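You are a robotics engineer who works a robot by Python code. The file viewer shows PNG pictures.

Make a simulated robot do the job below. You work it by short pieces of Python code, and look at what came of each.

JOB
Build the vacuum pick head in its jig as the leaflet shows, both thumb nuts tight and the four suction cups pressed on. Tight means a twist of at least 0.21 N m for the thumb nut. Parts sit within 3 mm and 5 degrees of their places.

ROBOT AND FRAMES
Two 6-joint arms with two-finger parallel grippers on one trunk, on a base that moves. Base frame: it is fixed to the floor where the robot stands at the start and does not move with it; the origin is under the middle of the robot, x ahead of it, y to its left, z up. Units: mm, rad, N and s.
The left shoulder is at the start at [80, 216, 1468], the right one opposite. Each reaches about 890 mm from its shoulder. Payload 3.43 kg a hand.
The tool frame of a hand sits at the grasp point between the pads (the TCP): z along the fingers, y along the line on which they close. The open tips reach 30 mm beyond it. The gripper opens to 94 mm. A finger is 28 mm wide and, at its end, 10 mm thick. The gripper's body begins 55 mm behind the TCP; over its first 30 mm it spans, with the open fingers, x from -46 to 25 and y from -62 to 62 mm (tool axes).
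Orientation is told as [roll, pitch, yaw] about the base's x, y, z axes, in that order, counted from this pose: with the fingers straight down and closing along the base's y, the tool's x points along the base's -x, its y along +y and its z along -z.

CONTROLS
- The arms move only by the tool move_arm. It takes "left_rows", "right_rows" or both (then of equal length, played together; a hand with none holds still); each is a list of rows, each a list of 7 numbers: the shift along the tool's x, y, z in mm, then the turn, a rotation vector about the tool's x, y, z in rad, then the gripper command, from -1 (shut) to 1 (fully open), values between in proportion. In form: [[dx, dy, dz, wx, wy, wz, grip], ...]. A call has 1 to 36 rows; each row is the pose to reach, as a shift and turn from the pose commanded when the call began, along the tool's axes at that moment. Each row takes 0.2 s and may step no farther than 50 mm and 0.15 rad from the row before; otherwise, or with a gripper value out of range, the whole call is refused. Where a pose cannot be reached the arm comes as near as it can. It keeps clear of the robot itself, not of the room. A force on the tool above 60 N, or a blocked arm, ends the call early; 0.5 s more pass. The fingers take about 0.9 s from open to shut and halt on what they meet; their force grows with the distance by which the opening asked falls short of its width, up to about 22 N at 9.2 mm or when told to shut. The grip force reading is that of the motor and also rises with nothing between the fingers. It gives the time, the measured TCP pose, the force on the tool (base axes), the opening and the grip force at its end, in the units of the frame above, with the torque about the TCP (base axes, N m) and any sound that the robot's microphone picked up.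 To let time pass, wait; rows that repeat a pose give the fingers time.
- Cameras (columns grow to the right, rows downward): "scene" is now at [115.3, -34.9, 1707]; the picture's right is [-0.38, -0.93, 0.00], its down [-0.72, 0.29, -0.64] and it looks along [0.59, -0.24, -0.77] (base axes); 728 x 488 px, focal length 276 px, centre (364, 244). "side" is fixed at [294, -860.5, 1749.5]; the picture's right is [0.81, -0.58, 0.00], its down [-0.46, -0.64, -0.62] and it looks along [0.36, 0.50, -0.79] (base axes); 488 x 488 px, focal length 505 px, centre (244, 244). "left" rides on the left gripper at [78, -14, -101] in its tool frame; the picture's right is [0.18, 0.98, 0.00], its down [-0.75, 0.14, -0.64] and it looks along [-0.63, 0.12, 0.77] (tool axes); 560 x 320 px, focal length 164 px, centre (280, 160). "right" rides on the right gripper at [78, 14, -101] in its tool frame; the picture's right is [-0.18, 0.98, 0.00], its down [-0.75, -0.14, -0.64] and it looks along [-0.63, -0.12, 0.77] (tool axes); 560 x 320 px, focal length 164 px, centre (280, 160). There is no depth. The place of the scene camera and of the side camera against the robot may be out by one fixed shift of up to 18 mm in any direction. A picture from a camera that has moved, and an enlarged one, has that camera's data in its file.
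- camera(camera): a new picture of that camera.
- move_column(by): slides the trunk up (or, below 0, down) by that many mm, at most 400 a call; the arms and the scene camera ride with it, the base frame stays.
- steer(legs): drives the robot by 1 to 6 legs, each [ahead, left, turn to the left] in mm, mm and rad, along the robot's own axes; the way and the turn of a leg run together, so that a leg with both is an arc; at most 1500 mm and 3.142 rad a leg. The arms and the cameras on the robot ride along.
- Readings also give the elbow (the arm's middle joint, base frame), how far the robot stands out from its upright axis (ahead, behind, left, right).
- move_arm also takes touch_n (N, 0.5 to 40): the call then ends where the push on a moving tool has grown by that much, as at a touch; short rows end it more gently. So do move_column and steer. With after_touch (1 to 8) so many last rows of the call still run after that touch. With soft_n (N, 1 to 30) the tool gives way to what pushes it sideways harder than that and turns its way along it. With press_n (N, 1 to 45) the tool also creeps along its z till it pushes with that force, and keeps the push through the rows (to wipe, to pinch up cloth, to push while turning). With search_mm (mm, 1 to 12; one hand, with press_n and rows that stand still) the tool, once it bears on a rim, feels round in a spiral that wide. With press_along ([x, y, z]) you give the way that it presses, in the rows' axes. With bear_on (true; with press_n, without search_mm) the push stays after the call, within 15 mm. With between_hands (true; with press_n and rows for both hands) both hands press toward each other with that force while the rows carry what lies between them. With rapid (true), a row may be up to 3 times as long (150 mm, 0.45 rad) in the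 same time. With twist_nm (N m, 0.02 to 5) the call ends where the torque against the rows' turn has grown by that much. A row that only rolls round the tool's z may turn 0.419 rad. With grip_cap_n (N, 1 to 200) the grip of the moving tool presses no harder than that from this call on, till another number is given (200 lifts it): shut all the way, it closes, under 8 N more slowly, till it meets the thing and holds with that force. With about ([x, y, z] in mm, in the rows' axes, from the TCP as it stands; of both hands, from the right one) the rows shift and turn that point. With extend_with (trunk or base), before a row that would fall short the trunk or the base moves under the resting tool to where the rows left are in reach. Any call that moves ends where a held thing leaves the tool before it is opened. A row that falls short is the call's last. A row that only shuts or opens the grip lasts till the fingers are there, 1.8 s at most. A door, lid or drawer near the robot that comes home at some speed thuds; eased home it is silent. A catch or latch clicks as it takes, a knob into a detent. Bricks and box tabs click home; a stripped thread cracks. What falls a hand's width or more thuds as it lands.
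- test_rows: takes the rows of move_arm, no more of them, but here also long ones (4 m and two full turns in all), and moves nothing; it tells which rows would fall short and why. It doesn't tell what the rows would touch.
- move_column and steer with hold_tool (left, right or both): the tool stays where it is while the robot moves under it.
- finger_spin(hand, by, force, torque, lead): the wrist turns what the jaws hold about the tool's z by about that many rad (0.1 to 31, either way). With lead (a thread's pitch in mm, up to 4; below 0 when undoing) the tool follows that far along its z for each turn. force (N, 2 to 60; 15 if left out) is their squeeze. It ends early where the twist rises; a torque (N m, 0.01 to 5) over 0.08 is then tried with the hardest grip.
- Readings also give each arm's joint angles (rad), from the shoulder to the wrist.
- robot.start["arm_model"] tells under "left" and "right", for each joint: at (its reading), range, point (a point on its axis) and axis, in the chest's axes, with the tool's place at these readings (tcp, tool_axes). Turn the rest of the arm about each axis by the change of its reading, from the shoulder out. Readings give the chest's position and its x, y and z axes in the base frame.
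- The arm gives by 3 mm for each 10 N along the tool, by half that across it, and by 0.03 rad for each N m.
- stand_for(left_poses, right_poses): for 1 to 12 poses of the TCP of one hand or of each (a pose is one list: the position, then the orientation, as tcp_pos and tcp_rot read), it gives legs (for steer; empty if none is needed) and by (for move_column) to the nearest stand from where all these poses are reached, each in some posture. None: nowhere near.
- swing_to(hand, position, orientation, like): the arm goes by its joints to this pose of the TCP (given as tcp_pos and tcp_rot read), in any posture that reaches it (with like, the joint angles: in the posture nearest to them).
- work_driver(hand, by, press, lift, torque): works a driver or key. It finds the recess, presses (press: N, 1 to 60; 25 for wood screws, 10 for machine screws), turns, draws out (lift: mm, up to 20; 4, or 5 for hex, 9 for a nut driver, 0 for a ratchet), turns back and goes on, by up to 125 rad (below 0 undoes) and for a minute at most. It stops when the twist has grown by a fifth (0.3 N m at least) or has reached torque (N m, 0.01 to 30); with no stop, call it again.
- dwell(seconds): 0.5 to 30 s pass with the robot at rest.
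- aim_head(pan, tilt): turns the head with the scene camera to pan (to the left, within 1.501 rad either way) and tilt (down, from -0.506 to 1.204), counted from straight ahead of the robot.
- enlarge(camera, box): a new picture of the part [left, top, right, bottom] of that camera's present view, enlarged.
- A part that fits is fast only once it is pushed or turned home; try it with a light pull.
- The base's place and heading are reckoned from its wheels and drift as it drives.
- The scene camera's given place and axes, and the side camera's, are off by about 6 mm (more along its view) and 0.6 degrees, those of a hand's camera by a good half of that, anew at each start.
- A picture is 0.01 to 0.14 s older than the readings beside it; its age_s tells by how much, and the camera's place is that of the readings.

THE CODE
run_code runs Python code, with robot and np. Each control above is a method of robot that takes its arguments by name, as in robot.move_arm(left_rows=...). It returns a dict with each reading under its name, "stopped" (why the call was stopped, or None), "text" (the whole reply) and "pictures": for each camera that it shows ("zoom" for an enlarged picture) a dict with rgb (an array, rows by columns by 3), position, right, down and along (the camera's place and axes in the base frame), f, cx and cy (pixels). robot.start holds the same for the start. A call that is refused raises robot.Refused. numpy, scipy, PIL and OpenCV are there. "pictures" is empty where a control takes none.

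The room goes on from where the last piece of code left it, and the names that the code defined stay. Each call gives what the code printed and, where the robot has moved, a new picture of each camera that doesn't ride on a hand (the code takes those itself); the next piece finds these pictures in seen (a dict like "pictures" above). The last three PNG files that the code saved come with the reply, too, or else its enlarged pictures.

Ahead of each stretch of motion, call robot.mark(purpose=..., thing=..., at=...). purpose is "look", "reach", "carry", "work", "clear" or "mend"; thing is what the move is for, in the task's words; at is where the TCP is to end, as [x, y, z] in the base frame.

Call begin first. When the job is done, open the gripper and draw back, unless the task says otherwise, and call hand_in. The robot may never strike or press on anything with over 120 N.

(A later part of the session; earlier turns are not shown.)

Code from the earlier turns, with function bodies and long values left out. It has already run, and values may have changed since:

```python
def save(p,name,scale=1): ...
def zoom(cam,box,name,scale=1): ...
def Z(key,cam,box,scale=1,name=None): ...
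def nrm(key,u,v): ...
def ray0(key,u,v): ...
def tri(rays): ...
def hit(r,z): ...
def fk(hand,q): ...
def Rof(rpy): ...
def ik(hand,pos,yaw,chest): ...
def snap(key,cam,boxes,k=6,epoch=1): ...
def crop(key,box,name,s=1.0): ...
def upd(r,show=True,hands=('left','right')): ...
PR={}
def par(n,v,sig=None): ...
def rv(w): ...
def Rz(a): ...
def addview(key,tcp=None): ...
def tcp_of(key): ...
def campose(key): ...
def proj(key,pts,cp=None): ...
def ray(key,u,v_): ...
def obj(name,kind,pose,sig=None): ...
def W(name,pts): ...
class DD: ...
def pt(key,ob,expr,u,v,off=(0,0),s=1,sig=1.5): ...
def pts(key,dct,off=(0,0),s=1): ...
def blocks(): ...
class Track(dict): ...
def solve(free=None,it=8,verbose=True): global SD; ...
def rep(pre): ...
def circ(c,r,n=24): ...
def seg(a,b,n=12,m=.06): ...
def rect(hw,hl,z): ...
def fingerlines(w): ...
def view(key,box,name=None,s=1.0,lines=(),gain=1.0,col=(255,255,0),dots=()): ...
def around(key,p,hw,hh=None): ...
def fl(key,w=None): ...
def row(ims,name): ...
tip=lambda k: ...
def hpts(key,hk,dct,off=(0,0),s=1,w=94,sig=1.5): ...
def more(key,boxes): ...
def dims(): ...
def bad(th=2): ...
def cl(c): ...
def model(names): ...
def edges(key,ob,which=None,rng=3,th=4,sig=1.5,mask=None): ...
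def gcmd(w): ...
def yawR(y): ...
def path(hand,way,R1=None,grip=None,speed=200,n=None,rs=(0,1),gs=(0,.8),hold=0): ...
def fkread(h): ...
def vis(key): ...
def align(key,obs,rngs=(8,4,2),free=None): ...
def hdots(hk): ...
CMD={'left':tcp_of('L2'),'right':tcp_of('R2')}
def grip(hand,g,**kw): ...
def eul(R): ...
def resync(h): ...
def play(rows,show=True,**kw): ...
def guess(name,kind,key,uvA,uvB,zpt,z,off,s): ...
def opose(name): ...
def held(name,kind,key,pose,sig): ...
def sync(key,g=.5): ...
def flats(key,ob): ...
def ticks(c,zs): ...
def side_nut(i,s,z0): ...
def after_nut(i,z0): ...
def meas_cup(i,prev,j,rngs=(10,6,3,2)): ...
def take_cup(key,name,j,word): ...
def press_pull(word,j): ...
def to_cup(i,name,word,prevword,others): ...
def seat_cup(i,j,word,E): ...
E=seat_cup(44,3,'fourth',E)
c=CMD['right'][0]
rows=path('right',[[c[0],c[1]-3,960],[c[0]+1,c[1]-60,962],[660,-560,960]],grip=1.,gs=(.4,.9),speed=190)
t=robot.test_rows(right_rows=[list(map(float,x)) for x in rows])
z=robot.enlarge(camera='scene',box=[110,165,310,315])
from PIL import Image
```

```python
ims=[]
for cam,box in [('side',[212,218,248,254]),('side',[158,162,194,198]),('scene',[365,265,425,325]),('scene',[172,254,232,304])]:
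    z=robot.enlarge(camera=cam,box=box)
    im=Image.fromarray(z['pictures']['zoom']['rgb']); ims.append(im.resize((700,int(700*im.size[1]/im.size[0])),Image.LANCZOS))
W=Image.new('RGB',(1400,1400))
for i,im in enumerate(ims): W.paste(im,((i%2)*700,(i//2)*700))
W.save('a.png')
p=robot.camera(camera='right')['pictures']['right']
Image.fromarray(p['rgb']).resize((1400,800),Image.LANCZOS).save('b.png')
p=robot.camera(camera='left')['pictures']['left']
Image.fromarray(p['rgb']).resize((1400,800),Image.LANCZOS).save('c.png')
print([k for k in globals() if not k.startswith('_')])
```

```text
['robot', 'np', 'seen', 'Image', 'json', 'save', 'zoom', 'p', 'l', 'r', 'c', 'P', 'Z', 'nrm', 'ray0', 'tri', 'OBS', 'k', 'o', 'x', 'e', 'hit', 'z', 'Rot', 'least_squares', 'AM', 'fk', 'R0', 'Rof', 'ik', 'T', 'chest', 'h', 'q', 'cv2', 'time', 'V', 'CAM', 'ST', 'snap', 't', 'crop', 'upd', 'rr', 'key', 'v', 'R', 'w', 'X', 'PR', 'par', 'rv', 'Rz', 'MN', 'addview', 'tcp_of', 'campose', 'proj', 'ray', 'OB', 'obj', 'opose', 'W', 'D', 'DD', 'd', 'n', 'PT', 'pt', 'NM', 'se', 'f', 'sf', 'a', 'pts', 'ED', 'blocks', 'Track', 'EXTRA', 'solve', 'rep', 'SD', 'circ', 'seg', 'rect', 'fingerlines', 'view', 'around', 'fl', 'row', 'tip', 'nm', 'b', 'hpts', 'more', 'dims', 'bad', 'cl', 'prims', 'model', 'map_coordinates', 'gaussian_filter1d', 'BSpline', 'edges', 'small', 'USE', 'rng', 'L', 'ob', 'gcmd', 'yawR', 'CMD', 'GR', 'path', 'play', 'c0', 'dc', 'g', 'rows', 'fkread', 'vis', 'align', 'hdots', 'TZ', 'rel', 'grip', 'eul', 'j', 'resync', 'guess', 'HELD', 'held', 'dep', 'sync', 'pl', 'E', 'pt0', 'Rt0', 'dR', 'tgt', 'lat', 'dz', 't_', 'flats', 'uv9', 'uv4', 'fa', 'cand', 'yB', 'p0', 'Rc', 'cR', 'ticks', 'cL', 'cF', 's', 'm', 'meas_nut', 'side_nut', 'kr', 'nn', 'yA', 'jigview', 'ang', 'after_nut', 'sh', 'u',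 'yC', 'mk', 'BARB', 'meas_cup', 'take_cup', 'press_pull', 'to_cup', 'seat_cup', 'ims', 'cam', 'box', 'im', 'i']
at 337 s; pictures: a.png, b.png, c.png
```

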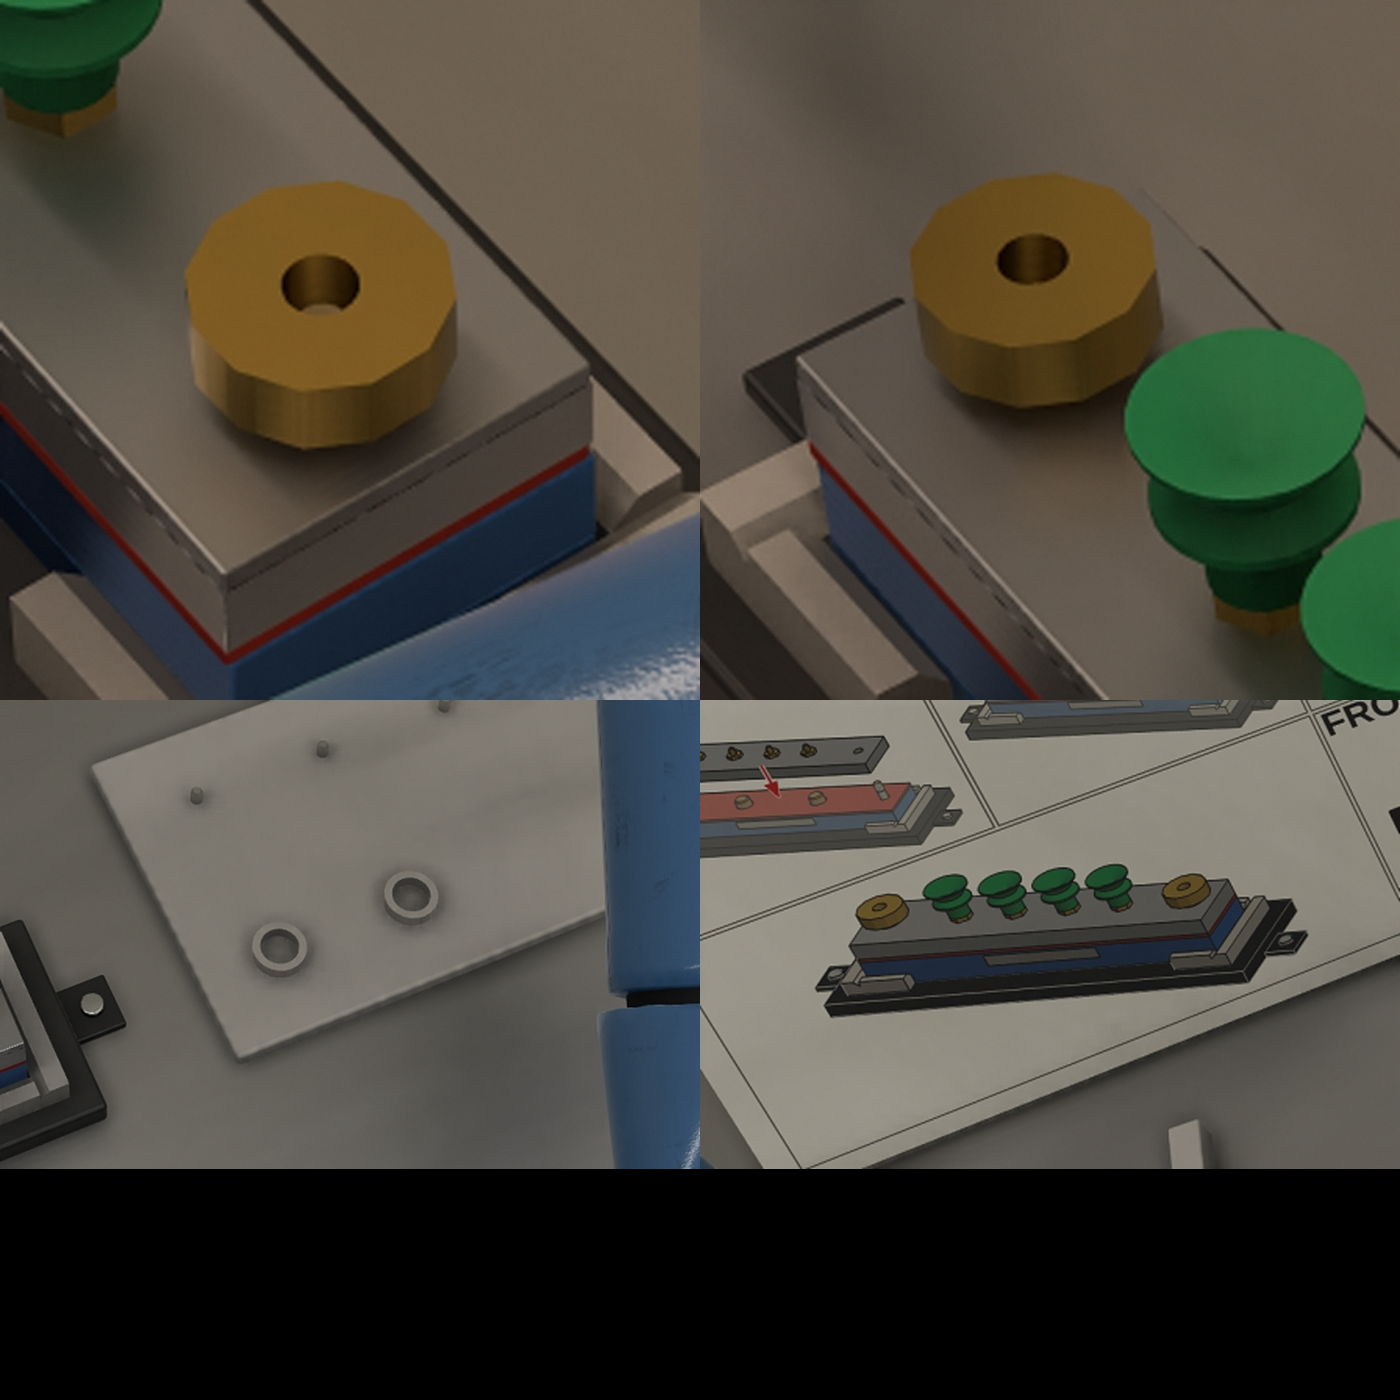

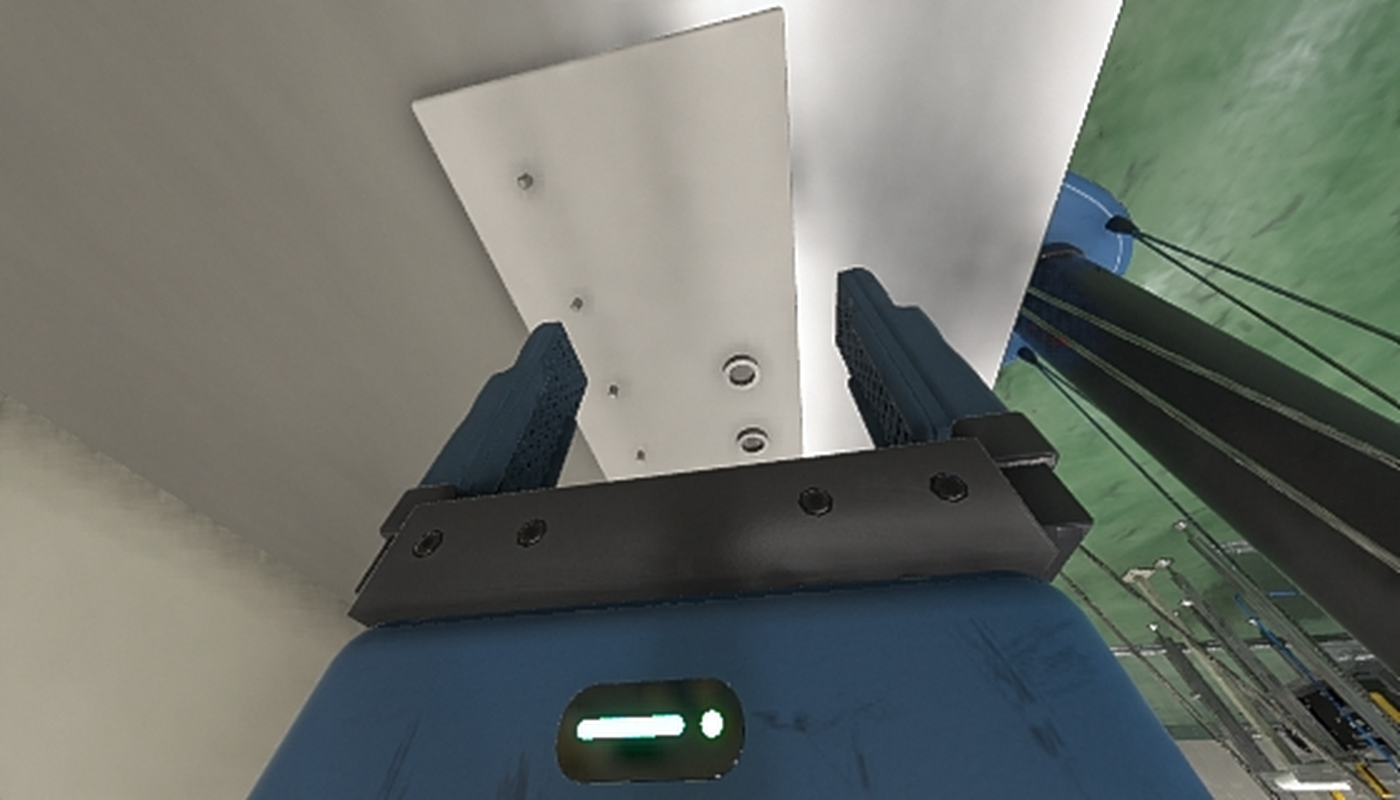

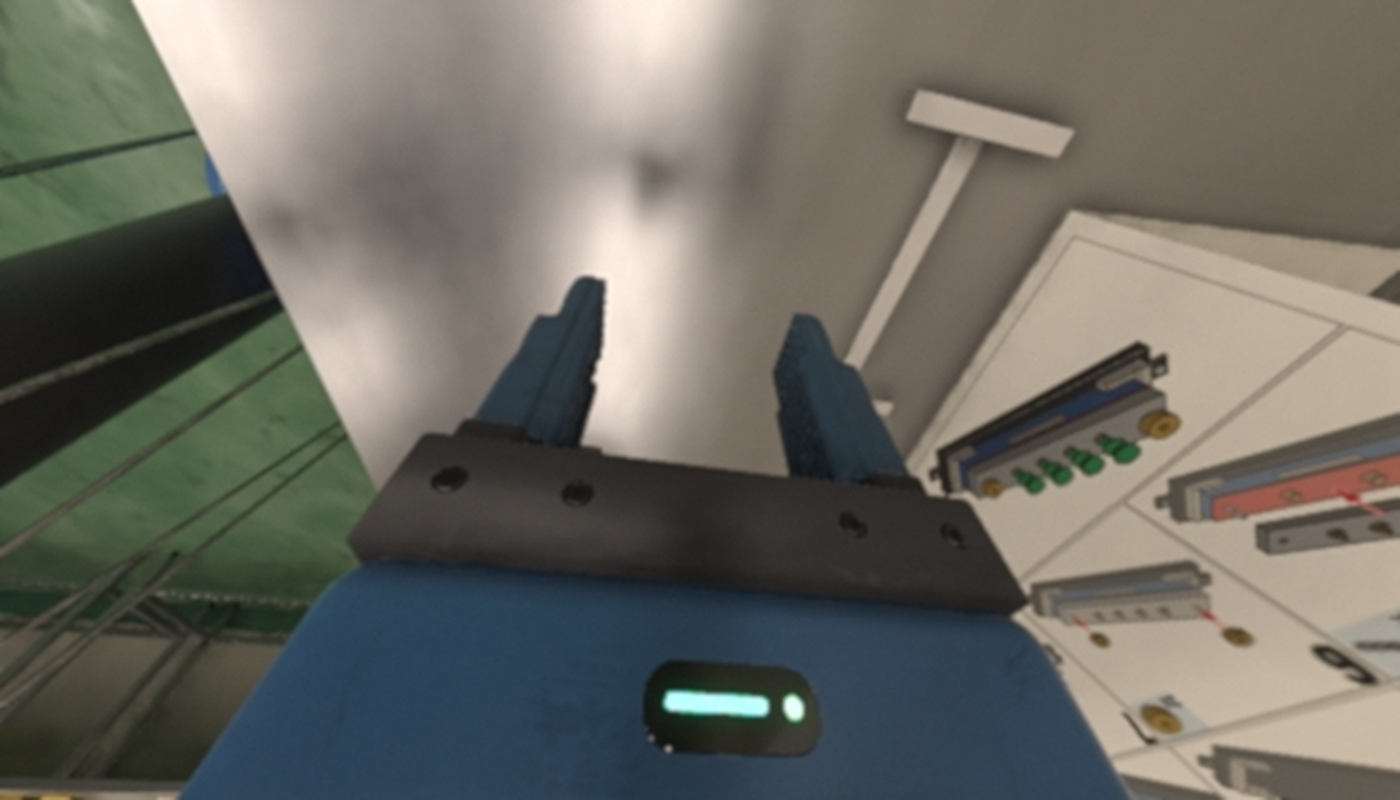

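```python
import inspect
try: print(dims() if callable(dims) else dims)
except Exception as e: print(e)
print(type(PR), len(PR))
for k,v in PR.items():
    print(k, np.round(v,2) if not isinstance(v,(dict,tuple,list)) else v)
```

```text
array([0.5, 0.5, 0.5, 1.3, 1.3, 1.3]))
v_R6 (array([0., 0., 0., 0., 0., 0.]), array([0.5, 0.5, 0.5, 1.3, 1.3, 1.3]))
o_hb6 (array([  0. ,  -0.7, -10. ,   0. ,   0. ,   0. ]), array([ 3.,  3.,  5., 20., 40., 20.]))
v_R7 (array([0., 0., 0., 0., 0., 0.]), array([0.5, 0.5, 0.5, 1.3, 1.3, 1.3]))
v_C7 (array([0., 0., 0., 0., 0., 0.]), array([0.8, 0.8, 0.8, 2. , 2. , 2. ]))
o_hb7 (array([ 0.01, -0.74, -9.59,  0.61, -0.4 , -0.27]), array([ 1.,  2.,  2., 10.,  5.,  5.]))
o_blue3 (array([ 651.72, -188.41,  883.58,   18.75]), array([ 3.,  3.,  3., 10.]))
v_R9 (array([0., 0., 0., 0., 0., 0.]), array([0.5, 0.5, 0.5, 1.3, 1.3, 1.3]))
v_C9 (array([0., 0., 0., 0., 0., 0.]), array([0.8, 0.8, 0.8, 2. , 2. , 2. ]))
v_R10 (array([0., 0., 0., 0., 0., 0.]), array([0.5, 0.5, 0.5, 1.3, 1.3, 1.3]))
o_hf10 (array([  0.,   0., -20.,   0.,   0.,   0.]), array([ 2.,  2.,  2.,  1., 30., 30.]))
v_C10 (array([0., 0., 0., 0., 0., 0.]), array([0.8, 0.8, 0.8, 2. , 2. , 2. ]))
v_R11 (array([0., 0., 0., 0., 0., 0.]), array([0.5, 0.5, 0.5, 1.3, 1.3, 1.3]))
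v_C11 (array([0., 0., 0., 0., 0., 0.]), array([0.8, 0.8, 0.8, 2. , 2. , 2. ]))
o_fil1 (array([ 651.22, -150.05,  895.7 ]), array([2., 2., 2.]))
v_R12 (array([0., 0., 0., 0., 0., 0.]), array([0.5, 0.5, 0.5, 1.3, 1.3, 1.3]))
o_hf12 (array([  0. ,   0. , -19.4,   0. ,   0. ,   0. ]), array([ 2.,  2.,  1.,  1., 30., 30.]))
v_L13 (array([0., 0., 0., 0., 0., 0.]), array([0.5, 0.5, 0.5, 1.3, 1.3, 1.3]))
v_R13 (array([0., 0., 0., 0., 0., 0.]), array([0.5, 0.5, 0.5, 1.3, 1.3, 1.3]))
v_C13 (array([0., 0., 0., 0., 0., 0.]), array([0.8, 0.8, 0.8, 2. , 2. , 2. ]))
o_fil2 (array([ 652.64, -226.04,  895.7 ]), array([2., 2., 2.]))
v_L14 (array([0., 0., 0., 0., 0., 0.]), array([0.5, 0.5, 0.5, 1.3, 1.3, 1.3]))
o_hg14 (array([  0. ,   0. , -23.5,   0. ,   0. ,   0. ]), array([ 1.,  2.,  2., 10., 30., 30.]))
v_C14 (array([0., 0., 0., 0., 0., 0.]), array([0.8, 0.8, 0.8, 2. , 2. , 2. ]))
v_L15 (array([0., 0., 0., 0., 0., 0.]), array([0.5, 0.5, 0.5, 1.3, 1.3, 1.3]))
o_hg15 (array([ -0.05,   0.28, -23.77,  -1.79,  -1.16,  -5.89]), array([ 1.,  2.,  2., 10., 30., 30.]))
v_C15 (array([0., 0., 0., 0., 0., 0.]), array([0.8, 0.8, 0.8, 2. , 2. , 2. ]))
v_R16 (array([0., 0., 0., 0., 0., 0.]), array([0.5, 0.5, 0.5, 1.3, 1.3, 1.3]))
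v_C16 (array([0., 0., 0., 0., 0., 0.]), array([0.8, 0.8, 0.8, 2. , 2. , 2. ]))
o_gask2 (array([ 652.1 , -187.86,  885.4 ,   18.66]), array([ 2.,  2.,  3., 10.]))
v_R17 (array([0., 0., 0., 0., 0., 0.]), array([0.5, 0.5, 0.5, 1.3, 1.3, 1.3]))
o_hp17 (array([  0. ,   0.5, -18.6,   0. ,   0. ,   0. ]), array([ 1.,  2.,  2., 10., 10., 10.]))
v_C17 (array([0., 0., 0., 0., 0., 0.]), array([0.8, 0.8, 0.8, 2. , 2. , 2. ]))
v_C18 (array([0., 0., 0., 0., 0., 0.]), array([0.8, 0.8, 0.8, 2. , 2. , 2. ]))
o_plate2 (array([ 652.1 , -187.86,  898.9 ,   18.66,    0.  ,    0.  ]), array([ 2.,  2.,  4., 10., 10., 10.]))
v_R18 (array([0., 0., 0., 0., 0., 0.]), array([0.5, 0.5, 0.5, 1.3, 1.3, 1.3]))
o_hp18 (array([  0. ,   0.3, -17.4,   0. ,  50. ,   0. ]), array([ 1.,  2.,  2., 10., 40., 10.]))
v_C19 (array([0., 0., 0., 0., 0., 0.]), array([0.8, 0.8, 0.8, 2. , 2. , 2. ]))
v_R20 (array([0., 0., 0., 0., 0., 0.]), array([0.5, 0.5, 0.5, 1.3, 1.3, 1.3]))
v_C20 (array([0., 0., 0., 0., 0., 0.]), array([0.8, 0.8, 0.8, 2. , 2. , 2. ]))
o_studL (array([650.08, -79.92, 909.14]), array([2., 2., 2.]))
o_studR (array([ 654.11, -295.8 ,  909.14]), array([2., 2., 2.]))
v_R21 (array([0., 0., 0., 0., 0., 0.]), array([1., 1., 1., 2., 2., 2.]))
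o_hn21 (array([  0.,   0., -18.,   0.,   0.,   0.]), array([ 2.,  2.,  2.,  1., 20., 20.]))
v_C21 (array([0., 0., 0., 0., 0., 0.]), array([0.8, 0.8, 0.8, 2. , 2. , 2. ]))
v_R22 (array([0., 0., 0., 0., 0., 0.]), array([1., 1., 1., 2., 2., 2.]))
o_hn22 (array([  0.02,   0.49, -18.17,   0.  ,  -1.78,   0.41]), array([ 1.,  1.,  1.,  1., 20., 20.]))
v_R23 (array([0., 0., 0., 0., 0., 0.]), array([1., 1., 1., 2., 2., 2.]))
o_hn23 (array([  0.03,   0.54, -18.05,  -0.  ,   0.87,  -1.93]), array([ 1.,  1.,  1.,  1., 20., 20.]))
v_R24 (array([0., 0., 0., 0., 0., 0.]), array([1., 1., 1., 2., 2., 2.]))
o_n24 (array([650.  , -80.06, 920.4 ]), array([0.3, 0.3, 3. ]))
v_R25 (array([0., 0., 0., 0., 0., 0.]), array([1., 1., 1., 2., 2., 2.]))
o_n25 (array([650.  , -80.06, 916.5 ]), array([0.3, 0.3, 3. ]))
v_R26 (array([0., 0., 0., 0., 0., 0.]), array([1., 1., 1., 2., 2., 2.]))
o_n26 (array([650.  , -80.06, 916.  ]), array([0.3, 0.3, 3. ]))
v_R27 (array([0., 0., 0., 0., 0., 0.]), array([0.5, 0.5, 0.5, 1.3, 1.3, 1.3]))
v_C27 (array([0., 0., 0., 0., 0., 0.]), array([0.8, 0.8, 0.8, 2. , 2. , 2. ]))
o_bolt (array([ 655.12, -350.43,  856.44]), array([0.1, 0.1, 0.1]))
v_R28 (array([0., 0., 0., 0., 0., 0.]), array([1., 1., 1., 2., 2., 2.]))
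o_hn28 (array([  0. ,   0. , -19.5,   0. ,   0. ,   0. ]), array([ 1.,  1.,  1.,  1., 20., 20.]))
v_R29 (array([0., 0., 0., 0., 0., 0.]), array([1., 1., 1., 2., 2., 2.]))
o_hn29 (array([  0.08,  -1.06, -20.49,   0.  ,  -2.1 ,   2.79]), array([ 1.,  1.,  1.,  1., 20., 20.]))
v_R30 (array([0., 0., 0., 0., 0., 0.]), array([1., 1., 1., 2., 2., 2.]))
o_n30 (array([ 653.92, -295.69,  920.2 ]), array([0.3, 0.3, 3. ]))
v_R31 (array([0., 0., 0., 0., 0., 0.]), array([1., 1., 1., 2., 2., 2.]))
o_n31 (array([ 653.92, -295.69,  915.9 ]), array([0.3, 0.3, 3. ]))
v_R32 (array([0., 0., 0., 0., 0., 0.]), array([0.5, 0.5, 0.5, 1.3, 1.3, 1.3]))
v_C32 (array([0., 0., 0., 0., 0., 0.]), array([0.8, 0.8, 0.8, 2. , 2. , 2. ]))
o_plate3 (array([ 651.39, -187.92,  900.86,   17.51,   -0.65,    0.  ]), array([1., 1., 1., 3., 3., 3.]))
o_nutL (array([650. , -80.1, 915.9]), array([1., 1., 1.]))
o_nutR (array([ 653.9, -295.7,  915.6]), array([0.3, 0.3, 1. ]))
v_R33 (array([0., 0., 0., 0., 0., 0.]), array([1., 1., 1., 2., 2., 2.]))
o_hc33 (array([  0.,   0., -10.,   0.,   0.,   0.]), array([ 0.5,  2. ,  3. ,  1. , 40. , 15. ]))
v_R34 (array([0., 0., 0., 0., 0., 0.]), array([1., 1., 1., 2., 2., 2.]))
o_hc34 (array([  0.16,   1.46, -10.28,  -0.  , -16.85,  -7.34]), array([ 0.5,  2. ,  3. ,  1. , 40. , 15. ]))
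v_R35 (array([0., 0., 0., 0., 0., 0.]), array([1., 1., 1., 2., 2., 2.]))
o_hc35 (array([  0.15,   1.58, -10.07,  -0.  , -16.04, -10.84]), array([ 0.5,  2. ,  3. ,  1. , 40. , 15. ]))
v_R36 (array([0., 0., 0., 0., 0., 0.]), array([1., 1., 1., 2., 2., 2.]))
o_hc36 (array([  0.06,   1.51, -10.07,  -0.  , -16.31,  -4.94]), array([ 0.5,  2. ,  3. ,  1. , 40. , 15. ]))
v_R37 (array([0., 0., 0., 0., 0., 0.]), array([0.5, 0.5, 0.5, 1.3, 1.3, 1.3]))
v_C37 (array([0., 0., 0., 0., 0., 0.]), array([0.8, 0.8, 0.8, 2. , 2. , 2. ]))
v_R38 (array([0., 0., 0., 0., 0., 0.]), array([1., 1., 1., 2., 2., 2.]))
o_hc38 (array([  0.,   0., -10.,   0.,   0.,   0.]), array([ 0.5,  2. ,  3. ,  1. , 40. , 15. ]))
v_R39 (array([0., 0., 0., 0., 0., 0.]), array([1., 1., 1., 2., 2., 2.]))
o_hc39 (array([  0.1 ,   0.79,  -9.67,  -0.  , -14.6 ,  -3.31]), array([ 0.5,  2. ,  3. ,  1. , 40. , 15. ]))
v_R40 (array([0., 0., 0., 0., 0., 0.]), array([0.5, 0.5, 0.5, 1.3, 1.3, 1.3]))
v_C40 (array([0., 0., 0., 0., 0., 0.]), array([0.8, 0.8, 0.8, 2. , 2. , 2. ]))
v_R41 (array([0., 0., 0., 0., 0., 0.]), array([1., 1., 1., 2., 2., 2.]))
o_hc41 (array([  0. ,  -0.9,  -8.3,   0. , -25. ,   0. ]), array([ 0.5,  2. ,  3. ,  1. , 40. , 15. ]))
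v_R42 (array([0., 0., 0., 0., 0., 0.]), array([1., 1., 1., 2., 2., 2.]))
o_hc42 (array([  0.21,  -1.17,  -8.29,  -0.  , -10.03,  -8.42]), array([ 0.5,  2. ,  3. ,  1. , 40. , 15. ]))
v_R43 (array([0., 0., 0., 0., 0., 0.]), array([0.5, 0.5, 0.5, 1.3, 1.3, 1.3]))
v_C43 (array([0., 0., 0., 0., 0., 0.]), array([0.8, 0.8, 0.8, 2. , 2. , 2. ]))
v_R44 (array([0., 0., 0., 0., 0., 0.]), array([1., 1., 1., 2., 2., 2.]))
o_hc44 (array([  0. ,   0. ,  -9.5,   0. , -10. ,   0. ]), array([ 0.5,  2. ,  3. ,  1. , 40. , 15. ]))
v_R45 (array([0., 0., 0., 0., 0., 0.]), array([1., 1., 1., 2., 2., 2.]))
o_hc45 (array([-0.05,  0.33, -9.56, -0.  , -3.52, -8.31]), array([ 0.5,  2. ,  3. ,  1. , 40. , 15. ]))
v_C46 (array([0., 0., 0., 0., 0., 0.]), array([0.8, 0.8, 0.8, 2. , 2. , 2. ]))
at 337 s; pictures: none, as the robot has not moved
```

Request:
hand_in()

```text
Handed in.
```

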